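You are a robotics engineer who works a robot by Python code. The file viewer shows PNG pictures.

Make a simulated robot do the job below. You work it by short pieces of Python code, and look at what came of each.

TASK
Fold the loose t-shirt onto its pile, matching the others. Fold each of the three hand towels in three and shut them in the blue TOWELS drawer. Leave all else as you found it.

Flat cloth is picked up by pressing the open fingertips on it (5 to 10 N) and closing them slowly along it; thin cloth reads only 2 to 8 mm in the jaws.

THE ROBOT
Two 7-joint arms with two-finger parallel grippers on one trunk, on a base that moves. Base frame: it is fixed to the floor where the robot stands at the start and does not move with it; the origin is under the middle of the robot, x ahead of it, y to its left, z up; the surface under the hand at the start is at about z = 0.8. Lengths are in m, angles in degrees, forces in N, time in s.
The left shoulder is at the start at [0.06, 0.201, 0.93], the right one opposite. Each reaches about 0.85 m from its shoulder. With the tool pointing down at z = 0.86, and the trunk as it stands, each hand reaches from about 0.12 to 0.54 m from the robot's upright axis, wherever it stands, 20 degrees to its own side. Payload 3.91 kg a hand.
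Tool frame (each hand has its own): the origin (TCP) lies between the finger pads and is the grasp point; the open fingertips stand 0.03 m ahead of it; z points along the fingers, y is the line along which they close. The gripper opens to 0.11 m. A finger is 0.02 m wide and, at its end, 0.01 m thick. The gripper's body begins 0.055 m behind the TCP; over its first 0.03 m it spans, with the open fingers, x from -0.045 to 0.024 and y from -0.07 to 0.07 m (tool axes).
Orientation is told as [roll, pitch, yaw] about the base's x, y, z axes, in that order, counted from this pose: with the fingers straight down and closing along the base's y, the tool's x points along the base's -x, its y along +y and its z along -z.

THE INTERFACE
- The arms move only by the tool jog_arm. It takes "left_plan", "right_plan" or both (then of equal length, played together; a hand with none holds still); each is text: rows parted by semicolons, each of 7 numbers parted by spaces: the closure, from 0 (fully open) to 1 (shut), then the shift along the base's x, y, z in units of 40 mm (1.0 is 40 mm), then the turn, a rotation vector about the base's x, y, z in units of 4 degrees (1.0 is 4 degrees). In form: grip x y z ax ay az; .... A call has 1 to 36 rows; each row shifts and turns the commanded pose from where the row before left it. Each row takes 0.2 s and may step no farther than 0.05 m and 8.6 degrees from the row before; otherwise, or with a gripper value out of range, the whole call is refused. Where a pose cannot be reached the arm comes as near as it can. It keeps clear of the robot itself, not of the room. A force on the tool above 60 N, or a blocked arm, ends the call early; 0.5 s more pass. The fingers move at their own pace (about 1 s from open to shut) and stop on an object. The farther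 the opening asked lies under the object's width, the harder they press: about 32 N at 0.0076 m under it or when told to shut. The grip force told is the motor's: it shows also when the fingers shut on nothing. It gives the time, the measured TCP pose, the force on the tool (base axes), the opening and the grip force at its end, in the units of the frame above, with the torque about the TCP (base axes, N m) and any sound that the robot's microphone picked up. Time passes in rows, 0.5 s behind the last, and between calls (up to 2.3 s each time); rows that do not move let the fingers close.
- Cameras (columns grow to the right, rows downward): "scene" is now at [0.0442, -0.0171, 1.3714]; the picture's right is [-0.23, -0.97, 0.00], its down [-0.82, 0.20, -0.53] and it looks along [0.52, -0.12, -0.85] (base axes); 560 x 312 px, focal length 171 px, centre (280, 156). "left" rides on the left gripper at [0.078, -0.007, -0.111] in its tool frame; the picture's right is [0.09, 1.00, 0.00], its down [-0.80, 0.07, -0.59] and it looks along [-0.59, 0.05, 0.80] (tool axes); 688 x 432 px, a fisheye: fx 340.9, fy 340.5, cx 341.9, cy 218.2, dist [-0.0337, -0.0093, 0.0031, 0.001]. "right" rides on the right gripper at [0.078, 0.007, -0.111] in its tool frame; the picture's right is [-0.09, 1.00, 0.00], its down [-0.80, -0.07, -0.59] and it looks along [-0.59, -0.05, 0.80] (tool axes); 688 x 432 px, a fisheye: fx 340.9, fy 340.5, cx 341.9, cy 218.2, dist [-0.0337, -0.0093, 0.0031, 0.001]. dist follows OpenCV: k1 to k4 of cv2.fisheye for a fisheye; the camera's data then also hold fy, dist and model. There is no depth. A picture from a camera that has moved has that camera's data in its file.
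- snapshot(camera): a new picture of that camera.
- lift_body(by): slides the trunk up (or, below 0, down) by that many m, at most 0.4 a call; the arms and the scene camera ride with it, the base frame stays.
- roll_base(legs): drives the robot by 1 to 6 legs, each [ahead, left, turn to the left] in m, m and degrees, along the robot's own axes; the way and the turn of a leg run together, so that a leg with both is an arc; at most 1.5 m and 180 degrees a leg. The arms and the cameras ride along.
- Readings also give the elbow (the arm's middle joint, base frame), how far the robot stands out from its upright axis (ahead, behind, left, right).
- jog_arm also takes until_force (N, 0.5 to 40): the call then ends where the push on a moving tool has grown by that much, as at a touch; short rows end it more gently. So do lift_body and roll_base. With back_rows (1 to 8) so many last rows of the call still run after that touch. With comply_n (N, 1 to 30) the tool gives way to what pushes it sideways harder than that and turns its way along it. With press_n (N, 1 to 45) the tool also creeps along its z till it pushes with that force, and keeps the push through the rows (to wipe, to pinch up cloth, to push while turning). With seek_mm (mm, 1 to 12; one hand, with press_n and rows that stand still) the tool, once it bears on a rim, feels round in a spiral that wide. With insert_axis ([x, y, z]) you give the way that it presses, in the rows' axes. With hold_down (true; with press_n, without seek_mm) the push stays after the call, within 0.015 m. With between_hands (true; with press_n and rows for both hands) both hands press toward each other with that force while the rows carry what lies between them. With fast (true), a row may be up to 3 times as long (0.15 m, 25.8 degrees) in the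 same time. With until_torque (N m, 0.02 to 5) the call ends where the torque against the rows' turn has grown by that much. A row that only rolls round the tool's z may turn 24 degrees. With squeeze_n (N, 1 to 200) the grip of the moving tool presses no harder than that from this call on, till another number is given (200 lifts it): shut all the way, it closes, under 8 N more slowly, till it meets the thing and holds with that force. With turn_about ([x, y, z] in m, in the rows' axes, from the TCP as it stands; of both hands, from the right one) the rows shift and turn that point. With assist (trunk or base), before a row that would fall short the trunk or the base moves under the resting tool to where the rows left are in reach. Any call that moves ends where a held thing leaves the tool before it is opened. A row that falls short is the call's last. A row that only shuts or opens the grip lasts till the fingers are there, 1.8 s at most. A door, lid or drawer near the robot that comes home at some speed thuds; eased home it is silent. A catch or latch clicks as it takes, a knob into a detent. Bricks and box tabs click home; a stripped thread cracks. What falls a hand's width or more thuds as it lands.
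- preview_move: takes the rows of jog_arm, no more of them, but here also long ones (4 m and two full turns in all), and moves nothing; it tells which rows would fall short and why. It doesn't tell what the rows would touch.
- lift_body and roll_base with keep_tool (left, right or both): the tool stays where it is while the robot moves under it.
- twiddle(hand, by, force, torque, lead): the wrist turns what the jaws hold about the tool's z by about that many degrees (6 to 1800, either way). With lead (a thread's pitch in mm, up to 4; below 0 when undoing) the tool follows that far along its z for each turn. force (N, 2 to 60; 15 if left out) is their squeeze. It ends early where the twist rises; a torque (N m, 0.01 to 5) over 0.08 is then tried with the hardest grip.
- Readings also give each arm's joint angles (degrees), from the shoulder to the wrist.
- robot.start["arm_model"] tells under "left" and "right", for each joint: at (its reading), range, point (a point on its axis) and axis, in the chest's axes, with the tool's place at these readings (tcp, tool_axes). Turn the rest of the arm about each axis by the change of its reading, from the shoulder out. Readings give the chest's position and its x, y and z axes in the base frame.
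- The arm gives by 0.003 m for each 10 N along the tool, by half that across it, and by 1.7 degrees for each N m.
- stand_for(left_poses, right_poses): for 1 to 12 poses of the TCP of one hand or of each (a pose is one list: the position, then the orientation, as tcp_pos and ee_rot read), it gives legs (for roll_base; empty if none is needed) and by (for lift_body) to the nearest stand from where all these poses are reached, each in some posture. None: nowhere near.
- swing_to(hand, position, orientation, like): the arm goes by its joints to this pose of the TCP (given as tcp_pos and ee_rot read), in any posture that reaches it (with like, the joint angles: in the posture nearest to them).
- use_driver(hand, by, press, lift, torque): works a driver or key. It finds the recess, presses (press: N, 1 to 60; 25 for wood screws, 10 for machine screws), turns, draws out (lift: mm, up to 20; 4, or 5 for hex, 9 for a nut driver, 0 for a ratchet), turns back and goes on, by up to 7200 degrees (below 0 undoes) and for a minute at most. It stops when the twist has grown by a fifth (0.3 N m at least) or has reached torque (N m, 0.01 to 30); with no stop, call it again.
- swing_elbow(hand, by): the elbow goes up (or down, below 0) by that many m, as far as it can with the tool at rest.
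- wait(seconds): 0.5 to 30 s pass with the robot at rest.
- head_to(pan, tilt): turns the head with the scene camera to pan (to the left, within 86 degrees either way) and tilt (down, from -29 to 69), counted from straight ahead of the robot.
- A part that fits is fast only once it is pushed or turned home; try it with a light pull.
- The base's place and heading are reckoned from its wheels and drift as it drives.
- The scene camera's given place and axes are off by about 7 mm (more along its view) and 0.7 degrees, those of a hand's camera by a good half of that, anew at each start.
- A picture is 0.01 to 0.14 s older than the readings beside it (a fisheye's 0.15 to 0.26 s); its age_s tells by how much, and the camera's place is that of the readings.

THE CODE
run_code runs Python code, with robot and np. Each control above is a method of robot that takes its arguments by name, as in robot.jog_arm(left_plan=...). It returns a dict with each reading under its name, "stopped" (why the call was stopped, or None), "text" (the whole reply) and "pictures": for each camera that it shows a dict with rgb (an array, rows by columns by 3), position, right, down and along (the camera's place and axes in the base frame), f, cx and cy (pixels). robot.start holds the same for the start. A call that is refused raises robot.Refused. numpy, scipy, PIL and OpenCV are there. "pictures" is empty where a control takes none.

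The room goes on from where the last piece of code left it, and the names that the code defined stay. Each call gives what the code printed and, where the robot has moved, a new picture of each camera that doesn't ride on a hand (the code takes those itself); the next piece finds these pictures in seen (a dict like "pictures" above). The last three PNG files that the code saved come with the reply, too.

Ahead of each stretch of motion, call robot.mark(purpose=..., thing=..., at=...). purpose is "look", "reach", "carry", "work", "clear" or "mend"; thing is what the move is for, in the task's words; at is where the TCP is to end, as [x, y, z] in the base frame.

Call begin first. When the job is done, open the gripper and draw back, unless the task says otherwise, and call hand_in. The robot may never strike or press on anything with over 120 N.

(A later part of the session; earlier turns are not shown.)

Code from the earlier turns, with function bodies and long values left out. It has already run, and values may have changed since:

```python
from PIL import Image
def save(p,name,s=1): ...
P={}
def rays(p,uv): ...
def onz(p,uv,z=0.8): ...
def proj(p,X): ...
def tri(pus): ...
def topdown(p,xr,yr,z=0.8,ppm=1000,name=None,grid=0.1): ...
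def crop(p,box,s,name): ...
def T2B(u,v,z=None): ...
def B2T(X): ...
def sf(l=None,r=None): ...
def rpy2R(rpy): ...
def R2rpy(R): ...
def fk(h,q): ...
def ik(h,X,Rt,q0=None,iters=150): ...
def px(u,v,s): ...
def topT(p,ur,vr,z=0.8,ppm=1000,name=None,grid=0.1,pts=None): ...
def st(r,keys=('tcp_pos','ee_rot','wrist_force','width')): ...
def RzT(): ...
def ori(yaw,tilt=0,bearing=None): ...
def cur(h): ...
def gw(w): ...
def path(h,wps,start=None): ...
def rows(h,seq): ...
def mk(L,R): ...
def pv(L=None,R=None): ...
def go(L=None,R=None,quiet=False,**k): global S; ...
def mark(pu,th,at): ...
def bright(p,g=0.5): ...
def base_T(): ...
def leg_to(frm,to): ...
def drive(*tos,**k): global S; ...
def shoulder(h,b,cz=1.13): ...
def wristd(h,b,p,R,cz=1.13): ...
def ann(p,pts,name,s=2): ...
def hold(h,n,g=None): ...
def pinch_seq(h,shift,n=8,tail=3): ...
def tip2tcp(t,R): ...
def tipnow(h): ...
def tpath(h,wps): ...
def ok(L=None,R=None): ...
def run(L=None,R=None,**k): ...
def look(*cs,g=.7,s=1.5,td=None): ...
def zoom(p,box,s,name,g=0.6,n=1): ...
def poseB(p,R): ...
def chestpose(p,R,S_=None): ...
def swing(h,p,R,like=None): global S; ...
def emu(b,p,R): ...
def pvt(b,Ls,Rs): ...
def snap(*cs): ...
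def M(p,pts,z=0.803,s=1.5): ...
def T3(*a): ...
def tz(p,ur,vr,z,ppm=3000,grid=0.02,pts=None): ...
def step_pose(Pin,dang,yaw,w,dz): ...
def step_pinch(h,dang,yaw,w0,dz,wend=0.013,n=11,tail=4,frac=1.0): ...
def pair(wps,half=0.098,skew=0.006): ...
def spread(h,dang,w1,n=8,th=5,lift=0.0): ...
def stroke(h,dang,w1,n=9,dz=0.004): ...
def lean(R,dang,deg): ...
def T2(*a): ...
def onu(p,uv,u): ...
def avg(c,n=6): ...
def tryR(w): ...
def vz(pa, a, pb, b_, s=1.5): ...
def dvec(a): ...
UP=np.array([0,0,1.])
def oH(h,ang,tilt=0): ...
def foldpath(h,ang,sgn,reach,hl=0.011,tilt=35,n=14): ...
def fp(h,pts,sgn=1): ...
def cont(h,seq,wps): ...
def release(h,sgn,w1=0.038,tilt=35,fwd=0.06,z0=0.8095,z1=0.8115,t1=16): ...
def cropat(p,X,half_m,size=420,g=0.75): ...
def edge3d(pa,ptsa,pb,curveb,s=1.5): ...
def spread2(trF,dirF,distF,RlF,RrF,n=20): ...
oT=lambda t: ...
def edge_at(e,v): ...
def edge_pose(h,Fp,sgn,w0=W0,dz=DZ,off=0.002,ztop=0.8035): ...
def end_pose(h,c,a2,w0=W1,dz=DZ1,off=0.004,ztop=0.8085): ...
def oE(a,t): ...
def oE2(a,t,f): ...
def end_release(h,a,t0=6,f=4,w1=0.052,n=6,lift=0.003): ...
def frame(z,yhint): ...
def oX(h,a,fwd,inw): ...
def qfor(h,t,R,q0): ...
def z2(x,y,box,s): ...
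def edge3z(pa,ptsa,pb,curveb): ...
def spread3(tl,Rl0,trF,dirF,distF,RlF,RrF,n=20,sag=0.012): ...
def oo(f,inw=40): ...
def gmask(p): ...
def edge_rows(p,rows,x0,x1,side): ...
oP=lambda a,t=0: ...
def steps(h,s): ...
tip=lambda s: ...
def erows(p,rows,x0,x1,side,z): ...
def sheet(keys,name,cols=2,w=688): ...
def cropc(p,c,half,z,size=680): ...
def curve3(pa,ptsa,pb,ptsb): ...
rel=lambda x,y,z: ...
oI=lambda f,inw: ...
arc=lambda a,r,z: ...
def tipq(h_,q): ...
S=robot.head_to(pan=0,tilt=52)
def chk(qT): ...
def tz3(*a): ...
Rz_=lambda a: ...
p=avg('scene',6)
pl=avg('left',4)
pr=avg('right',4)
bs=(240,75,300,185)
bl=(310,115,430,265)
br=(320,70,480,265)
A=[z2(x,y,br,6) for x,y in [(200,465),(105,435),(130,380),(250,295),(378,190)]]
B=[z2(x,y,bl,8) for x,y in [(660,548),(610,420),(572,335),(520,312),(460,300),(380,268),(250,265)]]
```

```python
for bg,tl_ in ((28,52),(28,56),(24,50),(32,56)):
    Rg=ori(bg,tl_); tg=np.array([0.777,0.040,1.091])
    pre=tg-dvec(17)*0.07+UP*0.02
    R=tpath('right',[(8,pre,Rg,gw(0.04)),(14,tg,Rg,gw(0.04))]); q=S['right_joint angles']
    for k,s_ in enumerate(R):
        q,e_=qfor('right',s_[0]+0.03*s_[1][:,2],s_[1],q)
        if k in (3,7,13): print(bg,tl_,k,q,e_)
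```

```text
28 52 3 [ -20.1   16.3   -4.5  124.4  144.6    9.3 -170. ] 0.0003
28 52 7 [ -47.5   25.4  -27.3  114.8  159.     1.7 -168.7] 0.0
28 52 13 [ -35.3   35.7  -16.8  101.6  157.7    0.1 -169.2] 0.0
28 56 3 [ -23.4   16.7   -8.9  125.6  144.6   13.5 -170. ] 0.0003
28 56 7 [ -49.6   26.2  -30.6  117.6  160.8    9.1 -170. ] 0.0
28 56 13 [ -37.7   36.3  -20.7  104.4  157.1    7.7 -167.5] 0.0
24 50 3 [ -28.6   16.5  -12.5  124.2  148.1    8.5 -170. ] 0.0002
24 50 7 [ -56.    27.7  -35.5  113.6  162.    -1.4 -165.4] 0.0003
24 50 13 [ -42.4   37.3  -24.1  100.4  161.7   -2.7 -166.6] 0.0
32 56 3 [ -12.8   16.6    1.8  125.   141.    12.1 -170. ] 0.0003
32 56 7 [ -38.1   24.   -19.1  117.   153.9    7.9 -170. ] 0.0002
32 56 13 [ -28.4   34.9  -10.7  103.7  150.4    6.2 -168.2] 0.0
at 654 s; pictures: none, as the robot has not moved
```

```python
Rg=ori(26,62); tg=np.array([0.777,0.040,1.091])
pre=tg-dvec(17)*0.07+UP*0.018
R=tpath('right',[(6,pre+[-0.018,-0.02,0.002],ori(28,62),gw(0.04)),(9,pre,Rg,gw(0.04))])
print(steps('right',R)); ok(None,R)
mark('reach','grey hand towel',tip2tcp(tg,Rg))
go(None,R)
p=avg('scene',3); pl=avg('left',3); pr=avg('right',3)
save(bright(pr,.7),'right.png',1.5); bl=(310,115,500,265); zoom(pl,bl,6,'b.png',g=0.8); zoom(p,(240,75,330,185),9,'a.png',g=0.8)
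```

```text
(np.float64(0.0164), np.float64(2.3))
t 658.4 stopped None base [0.1829, -0.0079, -11.9] T [0.1809 0.0279] chest z 1.1312
  left T [0.7344 0.0956 1.3251] rpyT [ -9.8  33.6 142.4] F [0.1, 0.6, -1.3] w 0.0029 gf 31.7 q [-48.6, 23.6, -30.6, 69.4, -6.8, 61.9, 164.9]
  right T [0.6859 0.0088 1.1233] rpyT [ -0.3 -61.8  26.6] F [-0.1, -0.4, 0.8] w 0.0416 gf 0.0 q [-57.4, 30.0, -40.0, 122.0, 163.5, 21.1, -167.9]
  >> ["right joints allow a turn about the tool's z of: [340.0, -80.0]"]
at 659 s; pictures: scene, right.png, b.png, a.png
```

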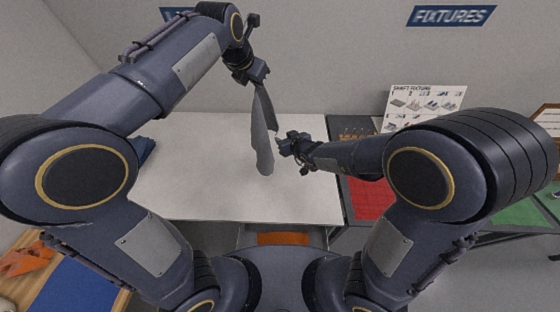

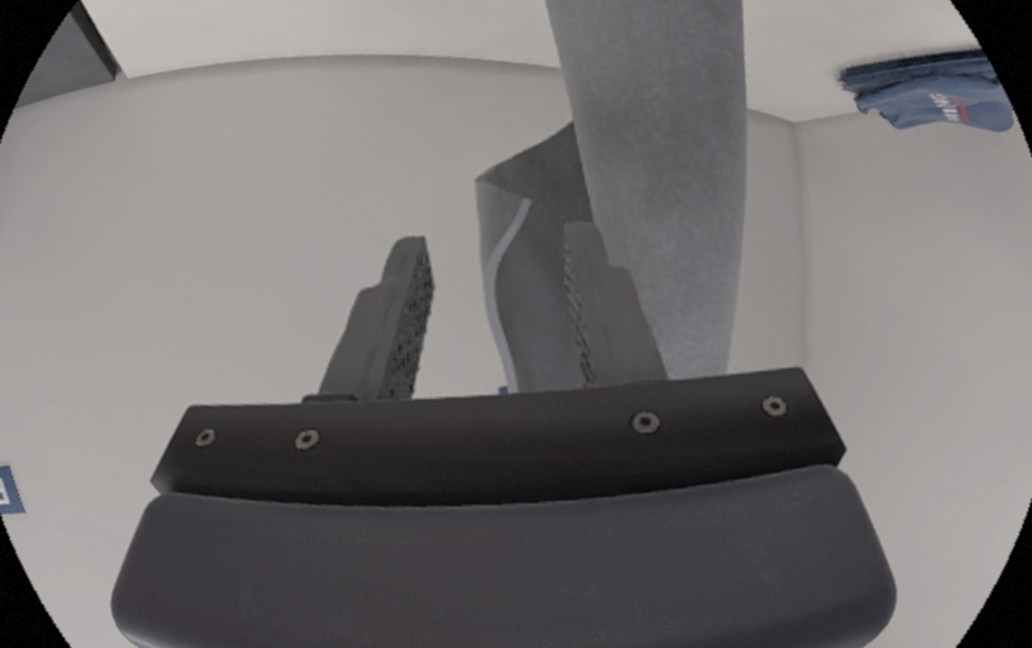

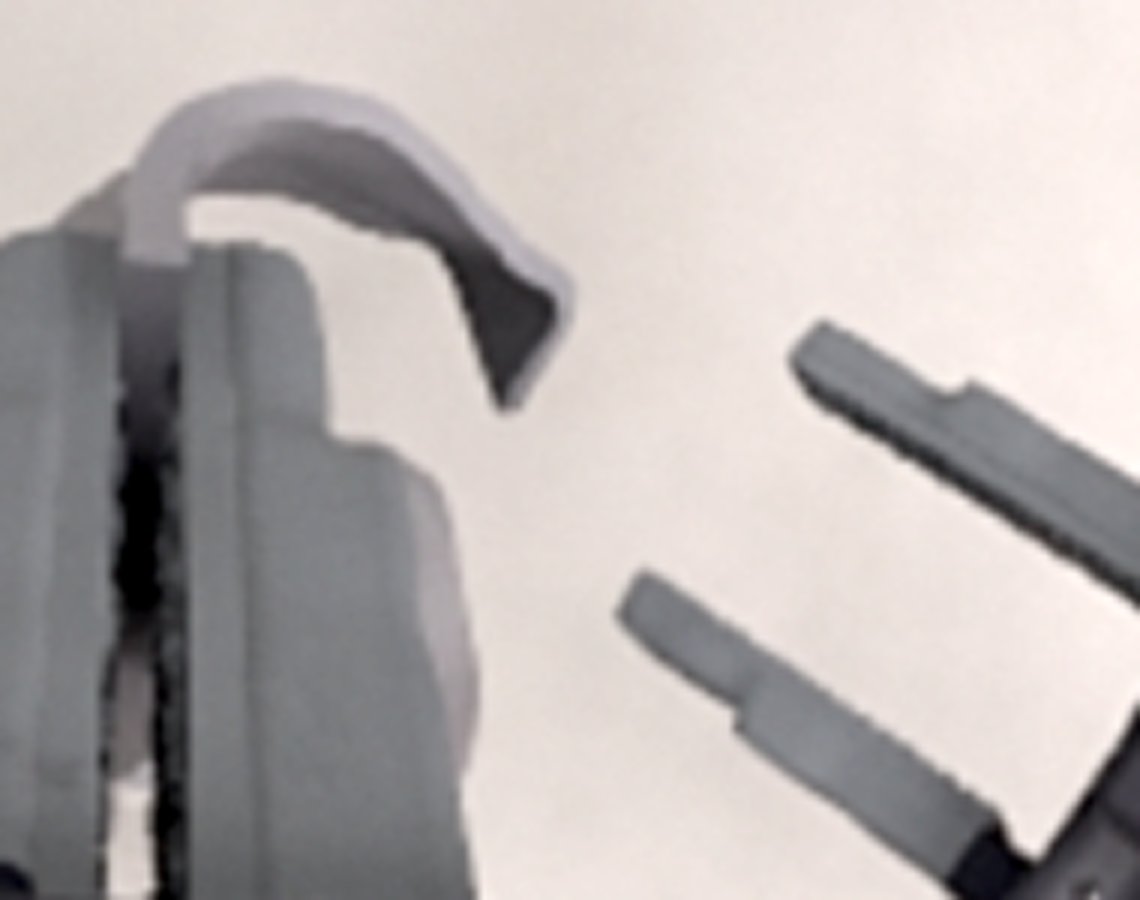

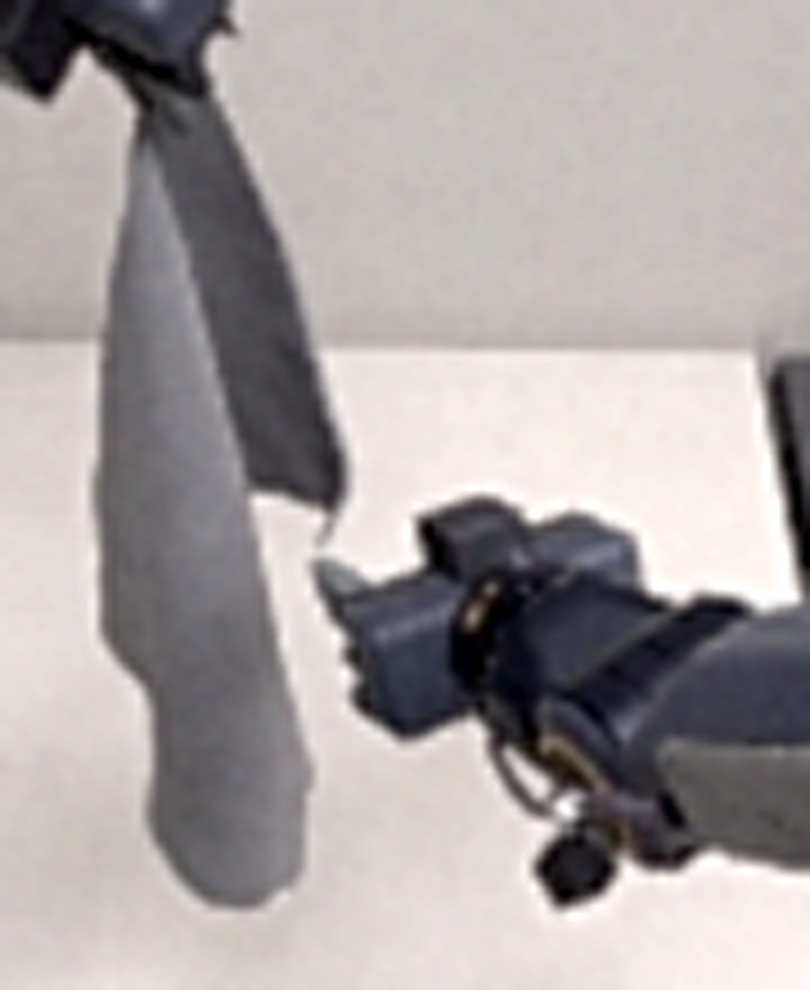

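```python
print(tz3((pl,(508,408),bl,6),(pr,(527,199),(0,0),1.5)))
R=tpath('right',[(4,(0.745,0.031,1.099),Rg,gw(0.04)),(7,(0.775,0.0405,1.092),Rg,gw(0.04))])
run(None,R)
pl,pr=snap('left','right'); pl,pr=snap('left','right'); save(bright(pr,.7),'right.png',1.5); zoom(pl,bl,6,'b.png',g=0.8)
```

```text
(array([0.7403, 0.0469, 1.0871]), array([0.0001, 0.0001]))
t 660.6 stopped None base [0.1829, -0.0079, -11.9] T [0.1809 0.0279] chest z 1.1313
  left T [0.7341 0.0959 1.3252] rpyT [ -9.8  33.6 142.4] F [-0.3, 0.4, -1.1] w 0.0029 gf 31.7 q [-48.6, 23.5, -30.6, 69.5, -6.8, 61.9, 164.9]
  right T [0.7509 0.0292 1.1058] rpyT [ -0.7 -62.1  26.4] F [0.1, -0.3, 0.9] w 0.0416 gf 0.1 q [-54.4, 43.2, -42.5, 109.2, 150.7, 22.8, -149.0]
  >> ["right joints allow a turn about the tool's z of: [340.0, -110.0]"]
at 661 s; pictures: scene, right.png, b.png
```

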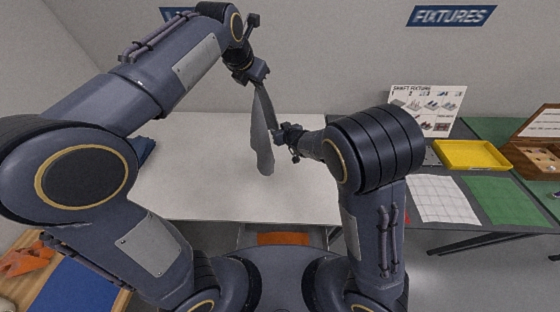

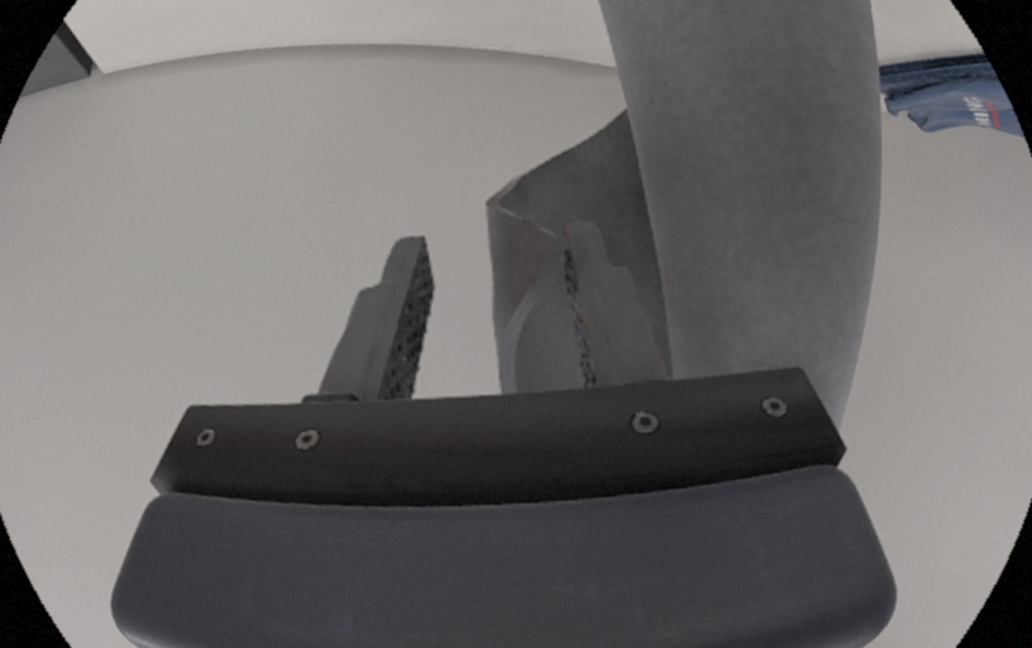

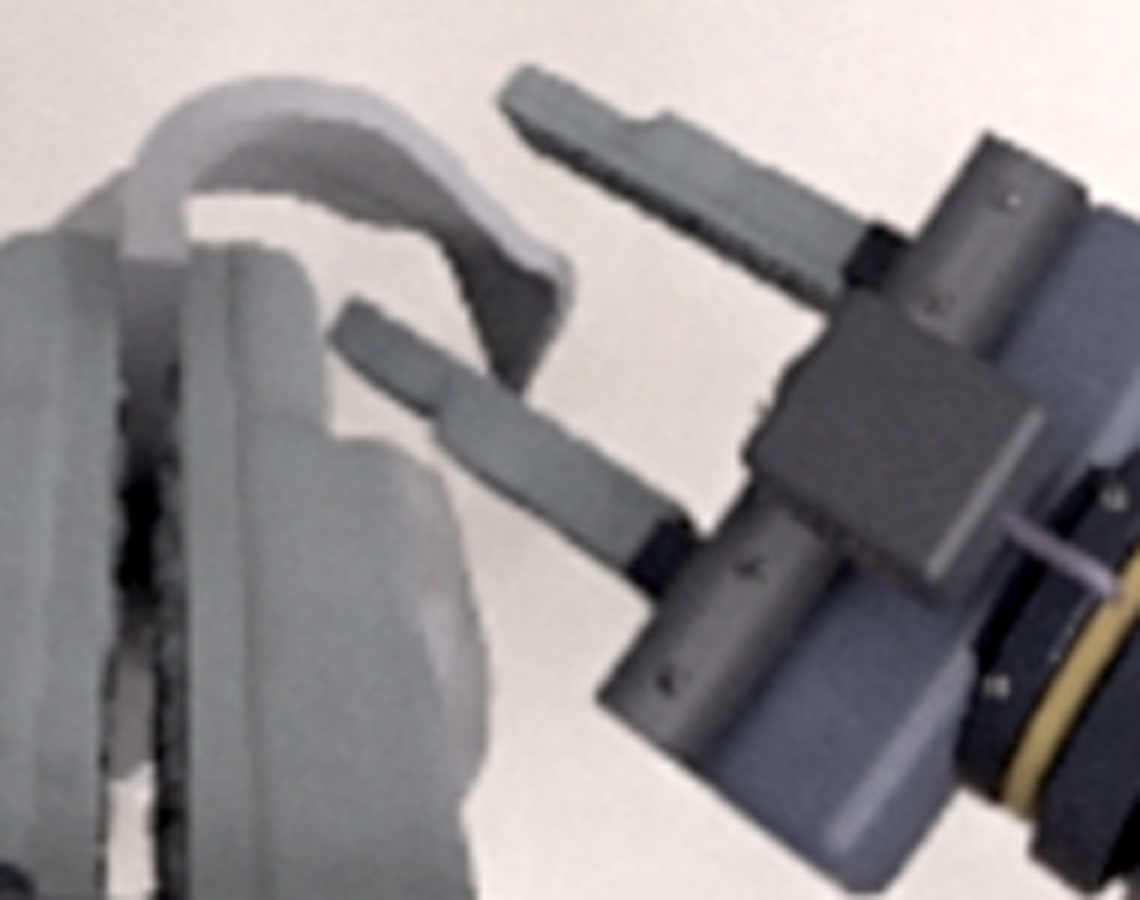

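```python
t=tipnow('right')
R=tpath('right',[(2,t+[0,0.002,-0.003],None,gw(0.03)),(6,t+[0,0.001,-0.004],None,1.0),(9,None,None,1.0)])
go(None,R)
pl,pr=snap('left','right'); pl,pr=snap('left','right'); save(bright(pr,.7),'right.png',1.5); zoom(pl,bl,6,'b.png',g=0.8)
print(np.linalg.norm(tipnow('left')-tipnow('right')))
```

```text
t 664.6 stopped None base [0.1829, -0.0079, -11.9] T [0.1809 0.0279] chest z 1.1312
  left T [0.7344 0.0959 1.3251] rpyT [ -9.7  33.6 142.4] F [-0.4, 0.2, -1.4] w 0.0029 gf 31.6 q [-48.6, 23.5, -30.6, 69.4, -6.8, 61.9, 164.9]
  right T [0.7512 0.0298 1.1024] rpyT [  0.  -62.   25.8] F [0.1, -0.1, 0.8] w 0.0031 gf 31.5 q [-57.5, 46.0, -47.6, 109.2, 145.5, 25.1, -140.5]
  >> ["right joints allow a turn about the tool's z of: [340.0, -110.0]"]
0.2190291840250985
at 665 s; pictures: scene, right.png, b.png
```

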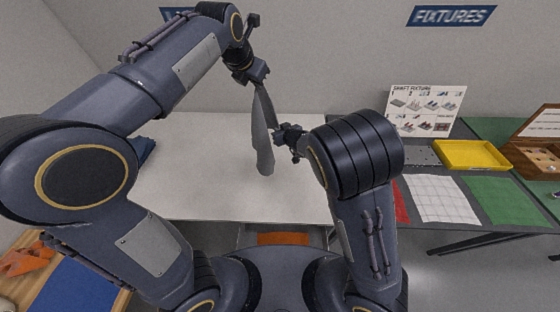

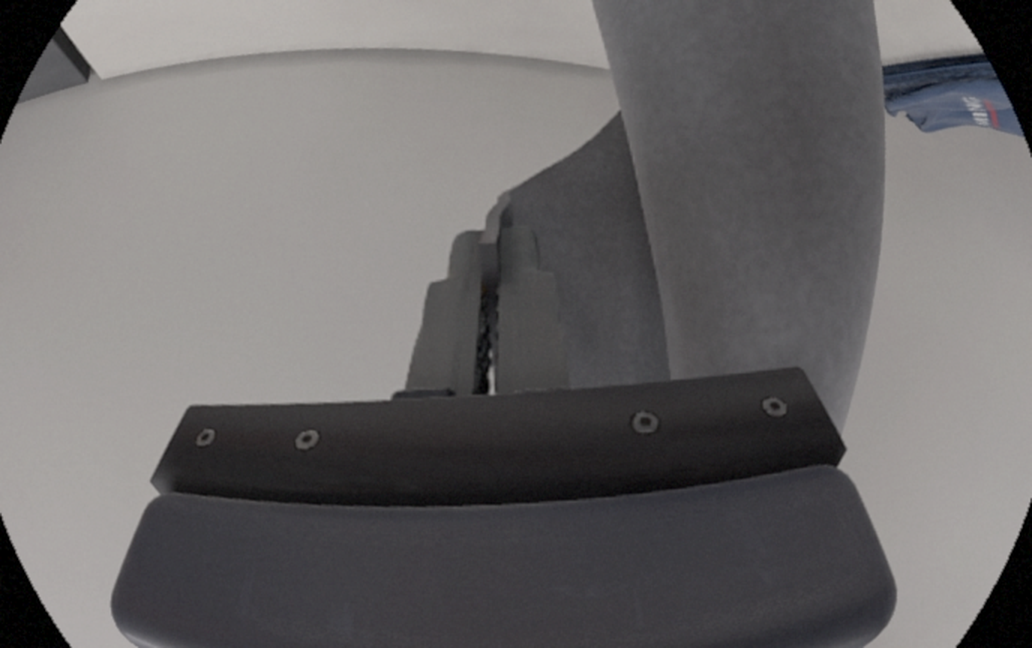

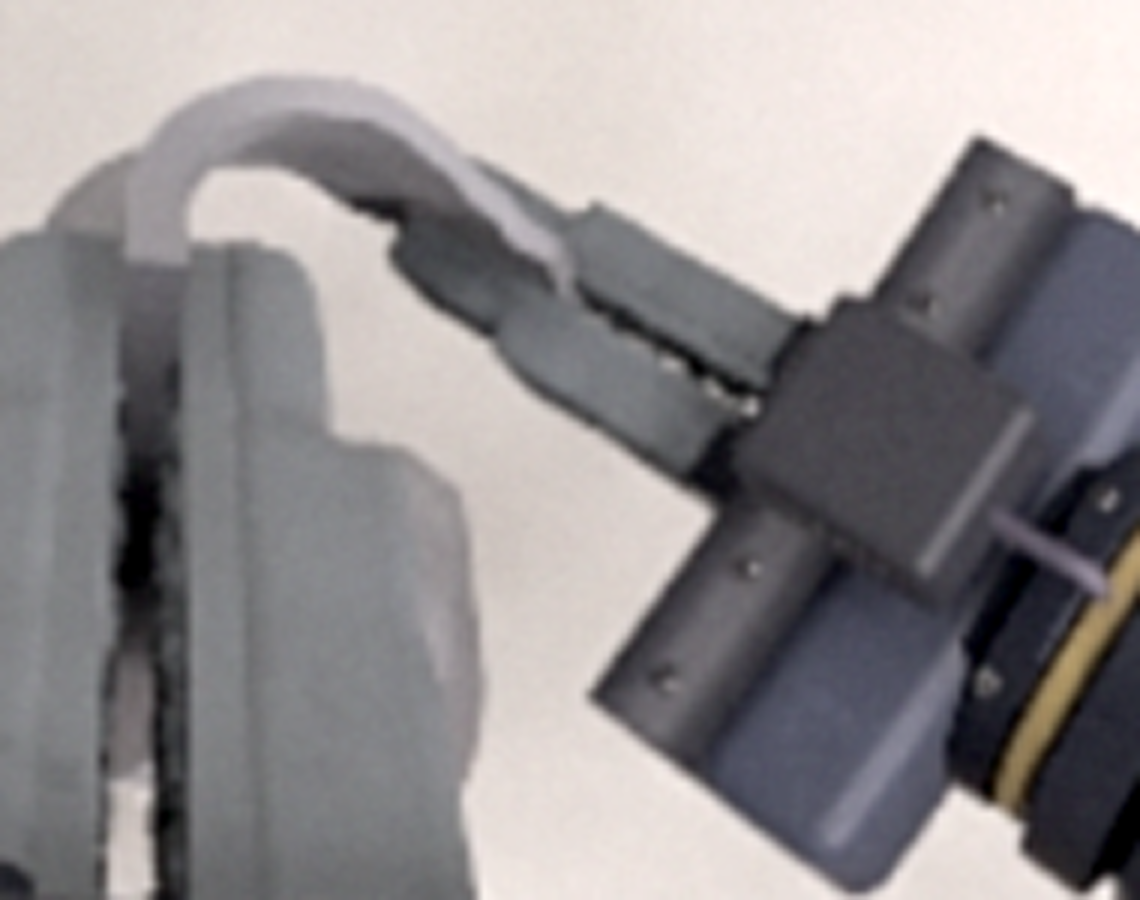

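```python
dz=0.012; dist=0.213
dirF=np.array([0,np.sqrt(1-(dz/dist)**2),dz/dist])
L,R=spread2((0.56,-0.068,1.195),dirF,dist,oI(0,50),ori(90,0),n=24)
print(steps('left',L),steps('right',R)); pv(L,R)
for h_,s_ in (('left',L),('right',R)):
    q=S[h_+'_joint angles']
    for k in range(24):
        q,e_=qfor(h_,s_[k][0]+0.03*s_[k][1][:,2],s_[k][1],q)
        if k%4==3: print(h_,k,q,e_,s_[k][0]+0.03*s_[k][1][:,2])
p=P['scene_']; print(M(snap('scene')[0],[(300,545),(560,552),(860,565)],0.8,2.5))
```

```text
(np.float64(0.0114), np.float64(3.2)) (np.float64(0.0128), np.float64(4.5))
PREVIEW every row is in reach
left 3 [-45.4  17.3 -28.2  75.1  -2.8  60.8 155.2] 0.0 [0.7263 0.1079 1.2999]
left 7 [-40.2  10.  -25.9  82.3   4.9  61.  139.7] 0.0 [0.6919 0.1291 1.2921]
left 11 [-34.5   4.7 -25.7  89.   15.4  64.2 120.5] 0.0 [0.6529 0.1456 1.2751]
left 15 [-30.1   2.5 -27.5  95.   24.4  69.5 102.1] 0.0 [0.6146 0.1531 1.2514]
left 19 [-27.2   2.7 -29.1 100.1  30.   74.3  87.3] 0.0 [0.5821 0.1512 1.2262]
left 23 [-25.7   3.8 -29.7 103.6  32.7  77.1  77.9] 0.0002 [0.56   0.1447 1.207 ]
right 3 [ -48.1   33.5  -34.4  109.5  120.1   12.3 -133.9] 0.0 [0.7492 0.0282 1.1012]
right 7 [-59.   29.3 -48.6 107.6  53.1  22.9 -77.5] 0.0 [0.7113 0.009  1.1199]
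right 11 [-70.1  28.2 -62.4 102.9  32.7  43.3 -69.6] 0.0 [ 0.6675 -0.0133  1.1417]
right 15 [-75.6  26.9 -67.1  97.5  19.4  61.2 -70.1] 0.0 [ 0.6237 -0.0356  1.1634]
right 19 [-79.2  26.3 -68.1  93.7  10.4  74.9 -73.6] 0.0 [ 0.5859 -0.0548  1.1822]
right 23 [-81.7  26.  -68.2  91.9   4.7  83.2 -76.9] 0.0001 [ 0.56  -0.068  1.195]
[[ 0.4931  0.7509  0.8   ]
 [ 0.476   0.2788  0.8   ]
 [ 0.4483 -0.2528  0.8   ]]
at 665 s; pictures: scene
```

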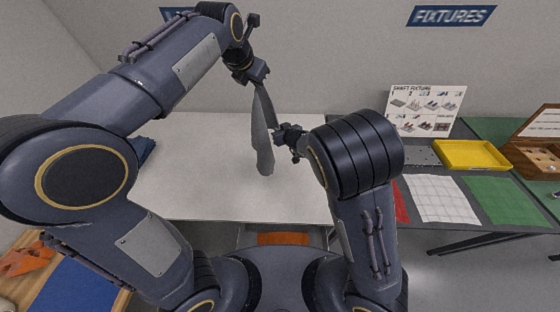

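```python
mark('work','grey hand towel',(0.56,0.04,1.225))
go(L,R)
for _ in range(6): snap('scene')
o=look('scene','left','right')
```

```text
t 671.0 stopped None base [0.1829, -0.0079, -11.9] T [0.1809 0.0279] chest z 1.131
  left T [0.5601 0.1674 1.2269] rpyT [ 0.3 50.  90.4] F [-0.7, -1.6, -1.6] w 0.0029 gf 32.5 q [-25.6, 3.5, -29.3, 103.7, 32.5, 77.1, 78.6]
  right T [ 0.5599 -0.069   1.225 ] rpyT [ 0.1 -0.2 90. ] F [0.3, 0.8, -0.1] w 0.0031 gf 32.1 q [-82.1, 25.9, -68.8, 92.0, 4.9, 83.3, -77.1]
  >> ["left joints allow a turn about the tool's z of: [250.0, -90.0]", "right joints allow a turn about the tool's z of: [300.0, -110.0]"]
at 672 s; pictures: scene, scene.png, left.png, right.png
```

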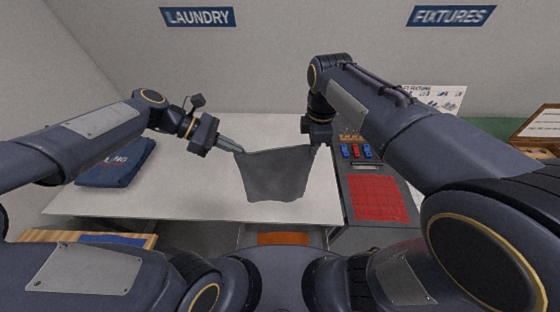

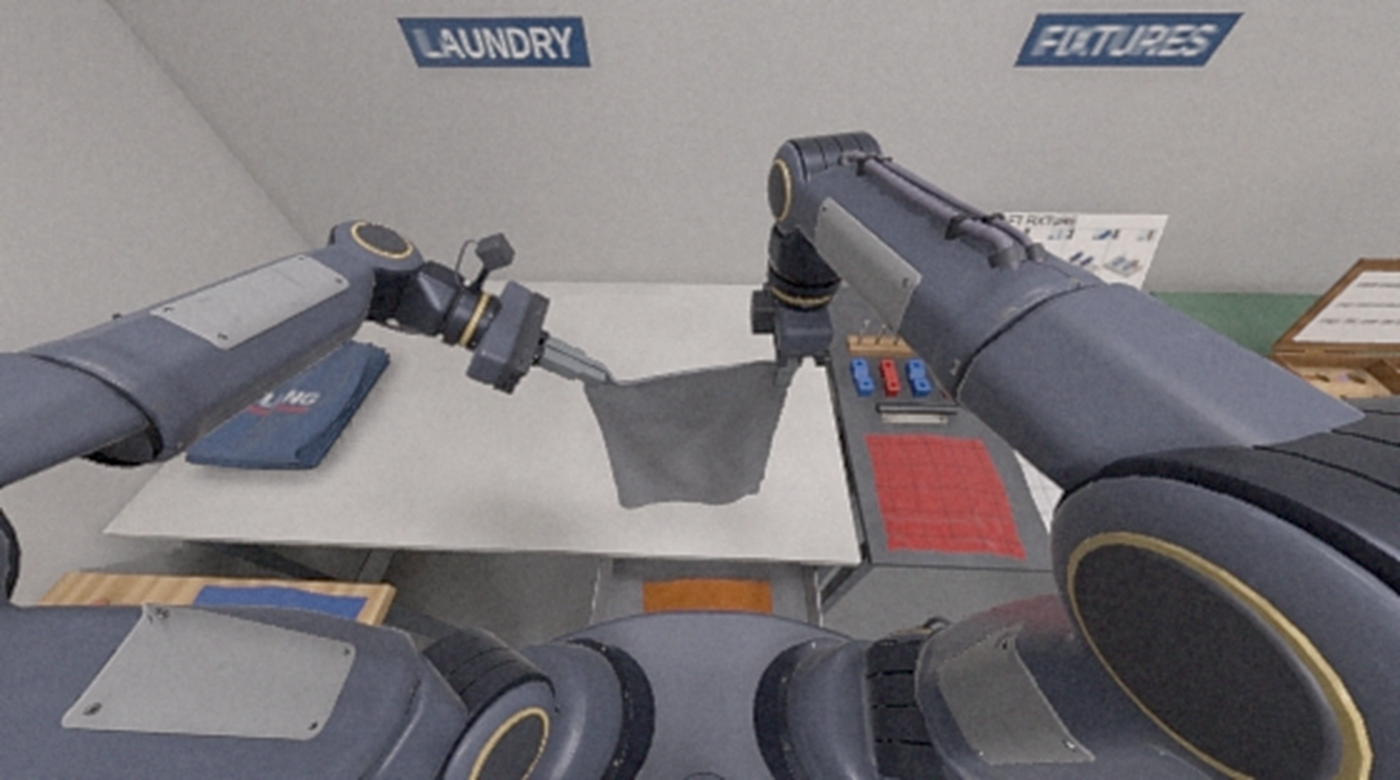

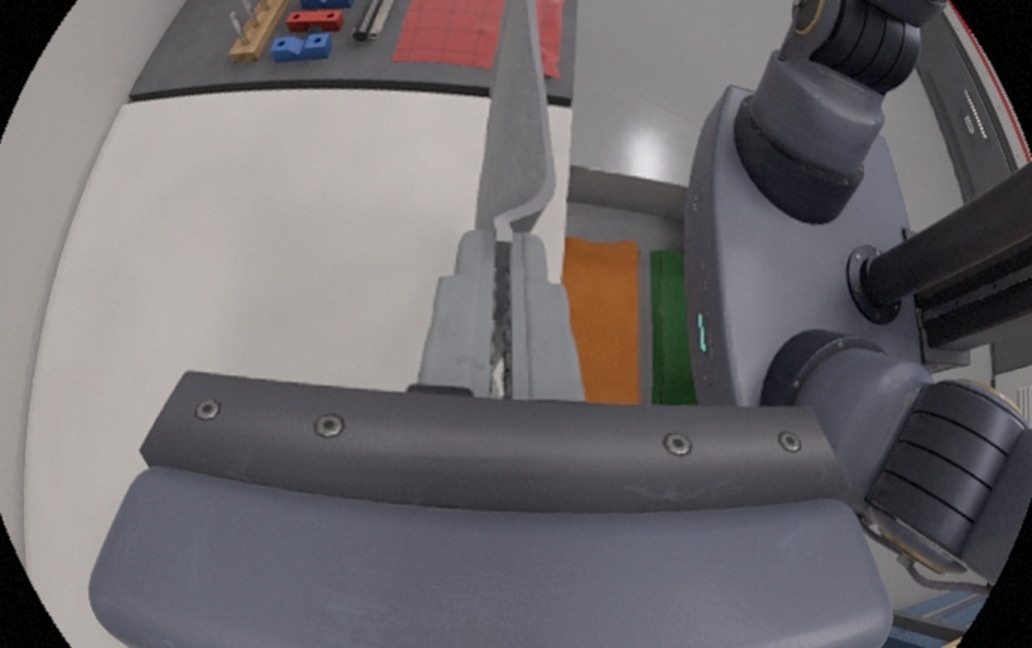

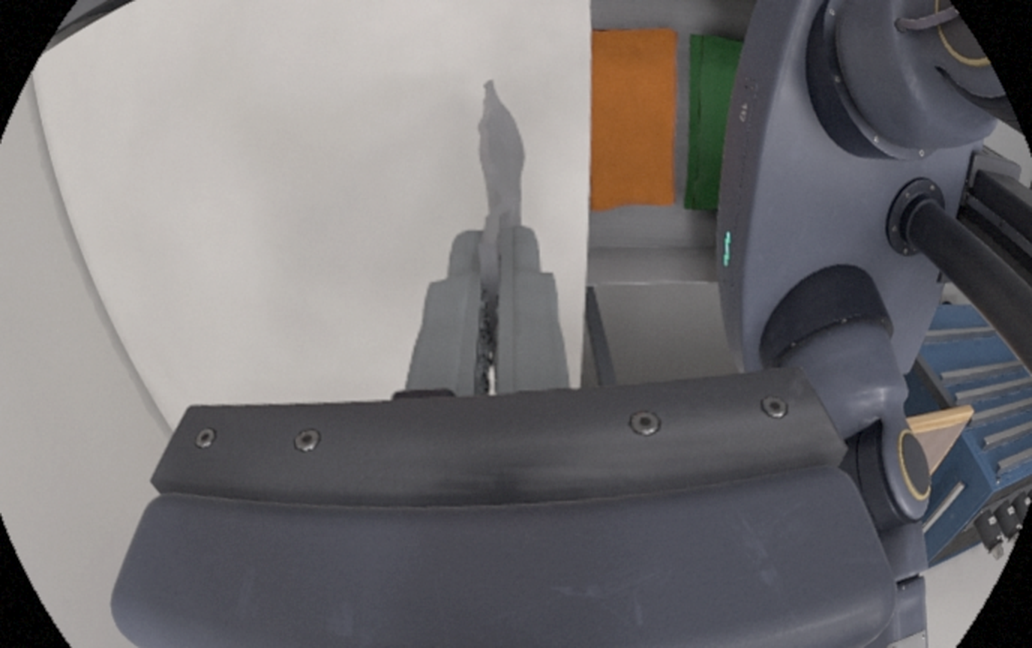

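```python
p=avg('scene',6); pr=avg('right',3)
bs=(225,135,325,215); zoom(p,bs,12,'a.png',g=0.8)
print(T3((p,(759,491),2.5),(pr,(490,82),1.5)))
for z in (0.82,0.84,0.86): print(z,M(p,[(625,506),(690,503),(759,491)],z,2.5))
print('table',M(pr,[(590,20),(589,200),(582,380)],0.8))
print(tipnow('left'),tipnow('right'))
```

```text
(array([ 0.5723, -0.0766,  0.845 ]), array([0.0062, 0.0062]))
0.82 [[ 0.5521  0.1675  0.82  ]
 [ 0.5568  0.0464  0.82  ]
 [ 0.5796 -0.0851  0.82  ]]
0.84 [[ 0.5437  0.1639  0.84  ]
 [ 0.5482  0.046   0.84  ]
 [ 0.5704 -0.0821  0.84  ]]
0.86 [[ 0.5352  0.1603  0.86  ]
 [ 0.5396  0.0455  0.86  ]
 [ 0.5612 -0.0791  0.86  ]]
table [[ 0.4714 -0.126   0.8   ]
 [ 0.4811  0.0801  0.8   ]
 [ 0.4928  0.3544  0.8   ]]
[0.5601 0.1444 1.2076] [ 0.5599 -0.0689  1.195 ]
at 673 s; pictures: a.png
```

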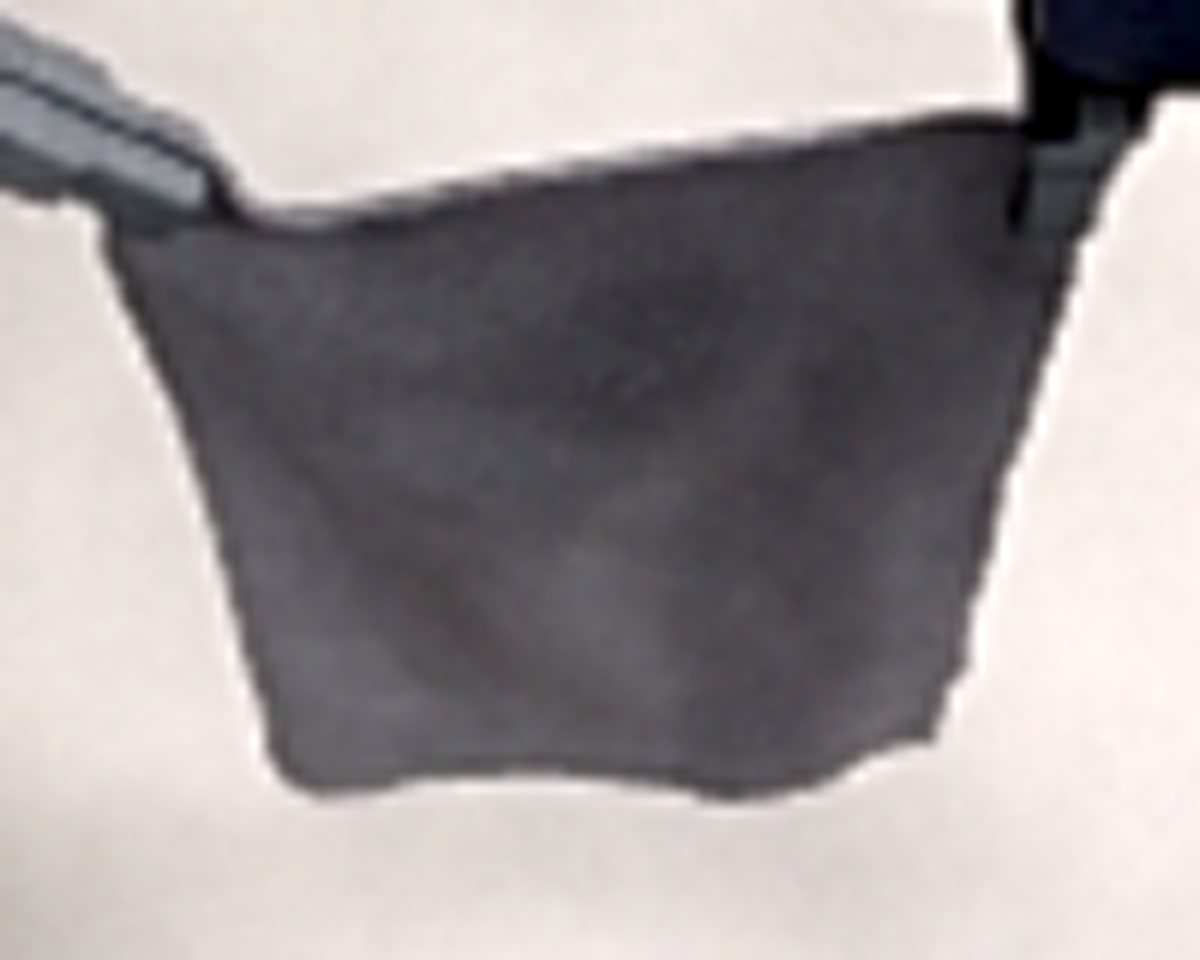

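```python
ang=-2.5; d=dvec(ang); nn=dvec(ang+90)
oL=lambda f,inw: Rz_(ang)@oI(f,inw)
def both(wps,dist=0.2125):
    Lw=[(r,np.array(pr_)+nn*dist+UP*dz_,oL(f,inw)) for r,pr_,dz_,f,inw in wps]
    Rw=[(r,np.array(pr_),oH('right',ang,f)) for r,pr_,dz_,f,inw in wps]
    return tpath('left',Lw),tpath('right',Rw)
r0=np.array([0.512,-0.066,0.0])
at=lambda x,z: r0+d*x+UP*z
L,R=both([(4,at(0.004,1.178),0.019,0,50),(6,at(0.0,1.168),0.02,0,50),(9,at(0.020,1.156),0.02,-2,50),(12,at(0.053,1.126),0.02,-4,50),(27,at(0.264,0.900),0.02,-4,48)])
print(steps('left',L),steps('right',R)); ok(L,R)
mark('work','grey hand towel',(0.778,0.03,0.93))
go(L,R)
o=look('scene','left','right')
```

```text
(np.float64(0.0251), np.float64(0.7)) (np.float64(0.0251), np.float64(0.7))
t 678.9 stopped None base [0.1829, -0.0079, -11.9] T [0.1809 0.0279] chest z 1.131
  left T [0.787  0.1564 0.9395] rpyT [ 5.9 47.8 91.8] F [-1.0, -1.4, -1.9] w 0.0029 gf 31.8 q [-1.3, 66.2, -24.1, 58.7, 50.2, 76.5, 58.5]
  right T [ 0.7776 -0.0772  0.9288] rpyT [ 3.7 -0.2 87.6] F [0.1, 0.0, 0.3] w 0.0031 gf 31.7 q [-30.0, 71.4, -44.6, 61.5, 25.6, 64.5, -91.2]
  >> ["left joints allow a turn about the tool's z of: [270.0, -120.0]", "right joints allow a turn about the tool's z of: [280.0, -110.0]"]
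at 679 s; pictures: scene, scene.png, left.png, right.png
```

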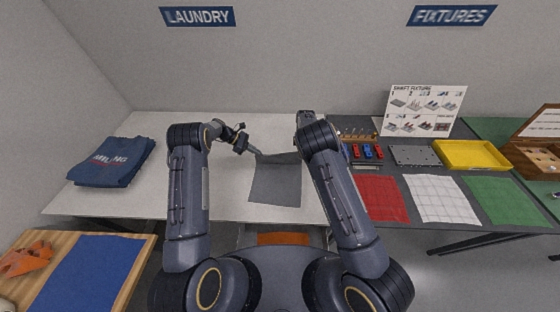

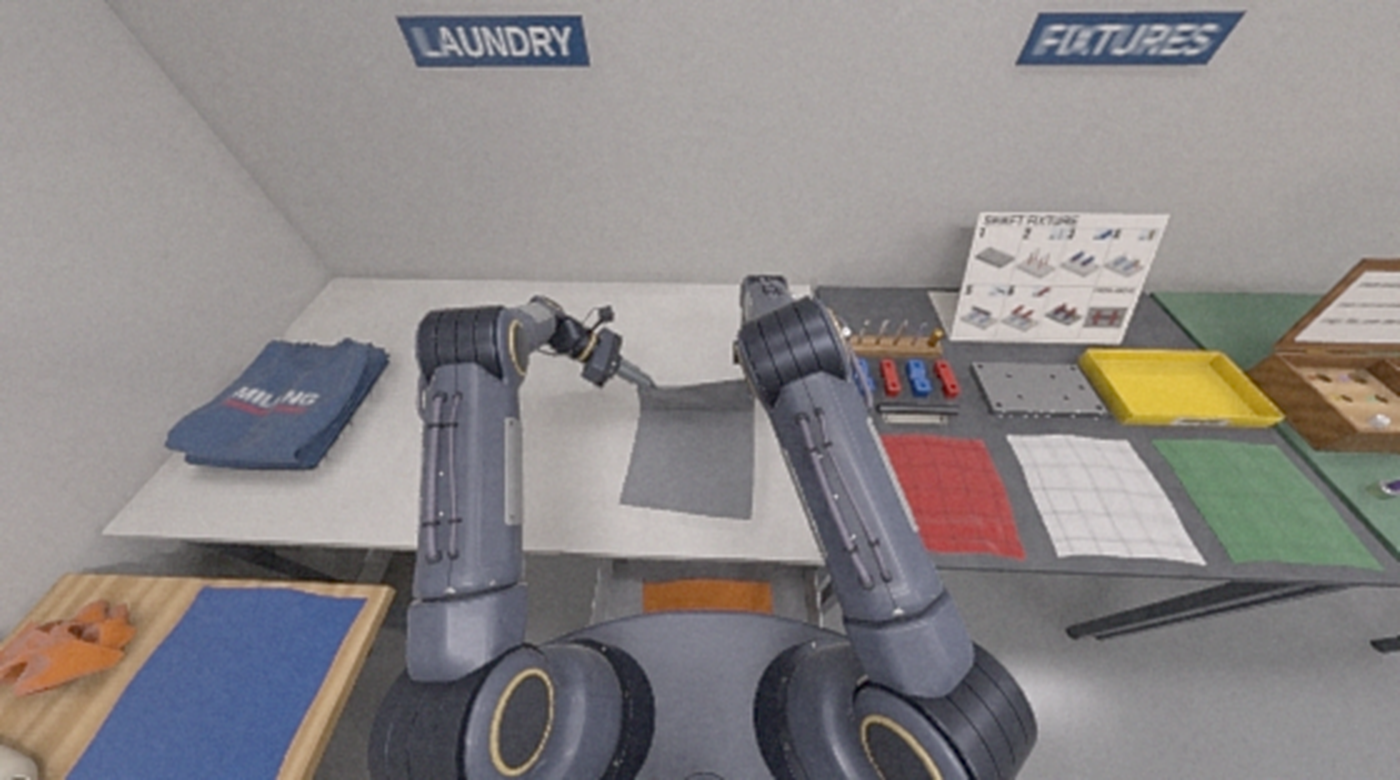

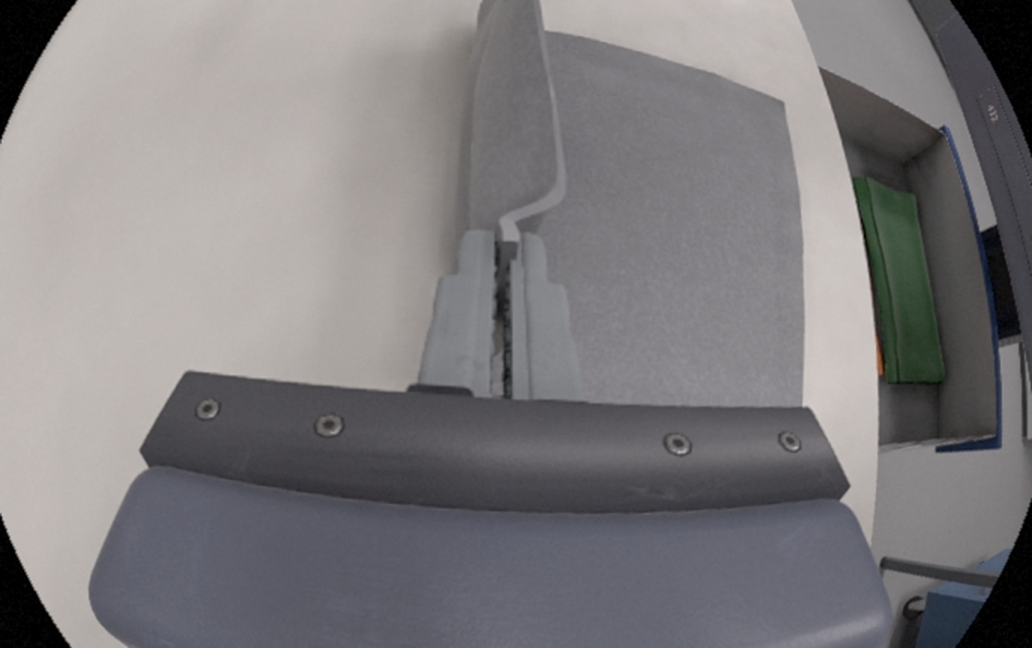

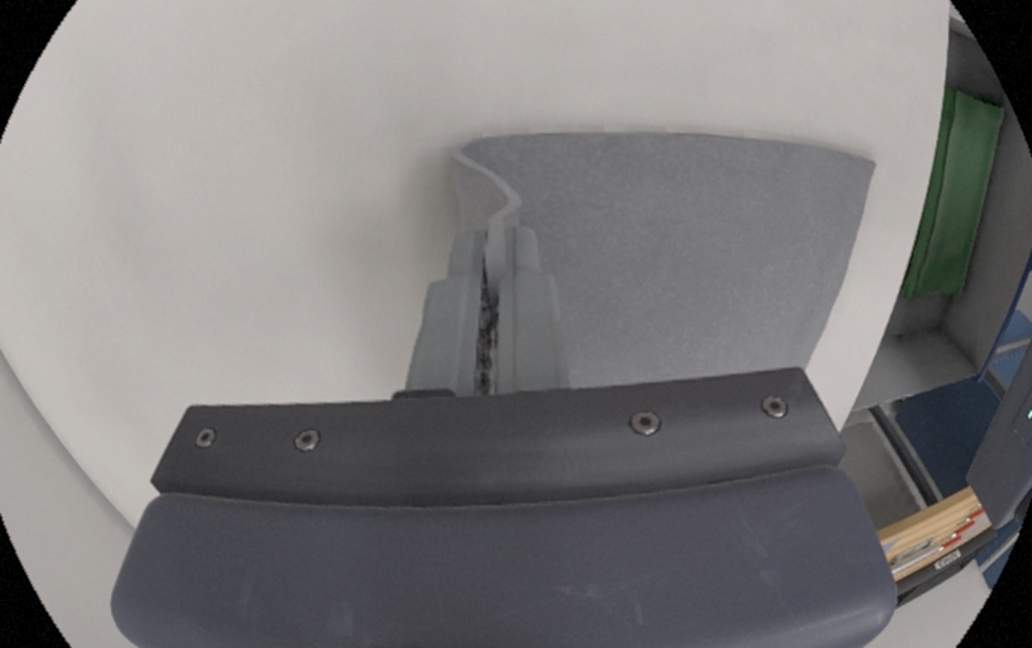

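```python
p=avg('scene',8); pl=avg('left',3); pr=avg('right',3)
print('right cam',M(pr,[(876,162),(750,138),(620,132),(500,137),(453,150),(846,270),(808,365)]))
print('left cam',M(pl,[(784,102),(700,68),(560,33),(800,200),(804,300),(803,400)]))
print('scene',M(p,[(620,503),(751,518),(630,460),(639,412),(755,412)],0.803,2.5))
im=tz(p,(0.46,0.90),(-0.16,0.26),0.803,ppm=2200,grid=0.02); Image.fromarray(im).save('a.png')
zoom(p,(235,135,315,215),12,'b.png',g=0.8)
print(tipnow('left'),tipnow('right'))
```

```text
right cam [[ 0.5395 -0.0637  0.803 ]
 [ 0.638  -0.0785  0.803 ]
 [ 0.7108 -0.0855  0.803 ]
 [ 0.7691 -0.09    0.803 ]
 [ 0.7922 -0.0872  0.803 ]
 [ 0.5496  0.0146  0.803 ]
 [ 0.5627  0.0967  0.803 ]]
left cam [[ 0.5407 -0.0679  0.803 ]
 [ 0.6208 -0.0798  0.803 ]
 [ 0.7327 -0.0891  0.803 ]
 [ 0.5504  0.0261  0.803 ]
 [ 0.5624  0.1041  0.803 ]
 [ 0.5702  0.1727  0.803 ]]
scene [[ 0.5665  0.1806  0.803 ]
 [ 0.5345 -0.0676  0.803 ]
 [ 0.6589  0.17    0.803 ]
 [ 0.7786  0.161   0.803 ]
 [ 0.776  -0.0963  0.803 ]]
[0.7846 0.1343 0.9195] [ 0.7757 -0.077   0.8989]
at 680 s; pictures: a.png, b.png
```

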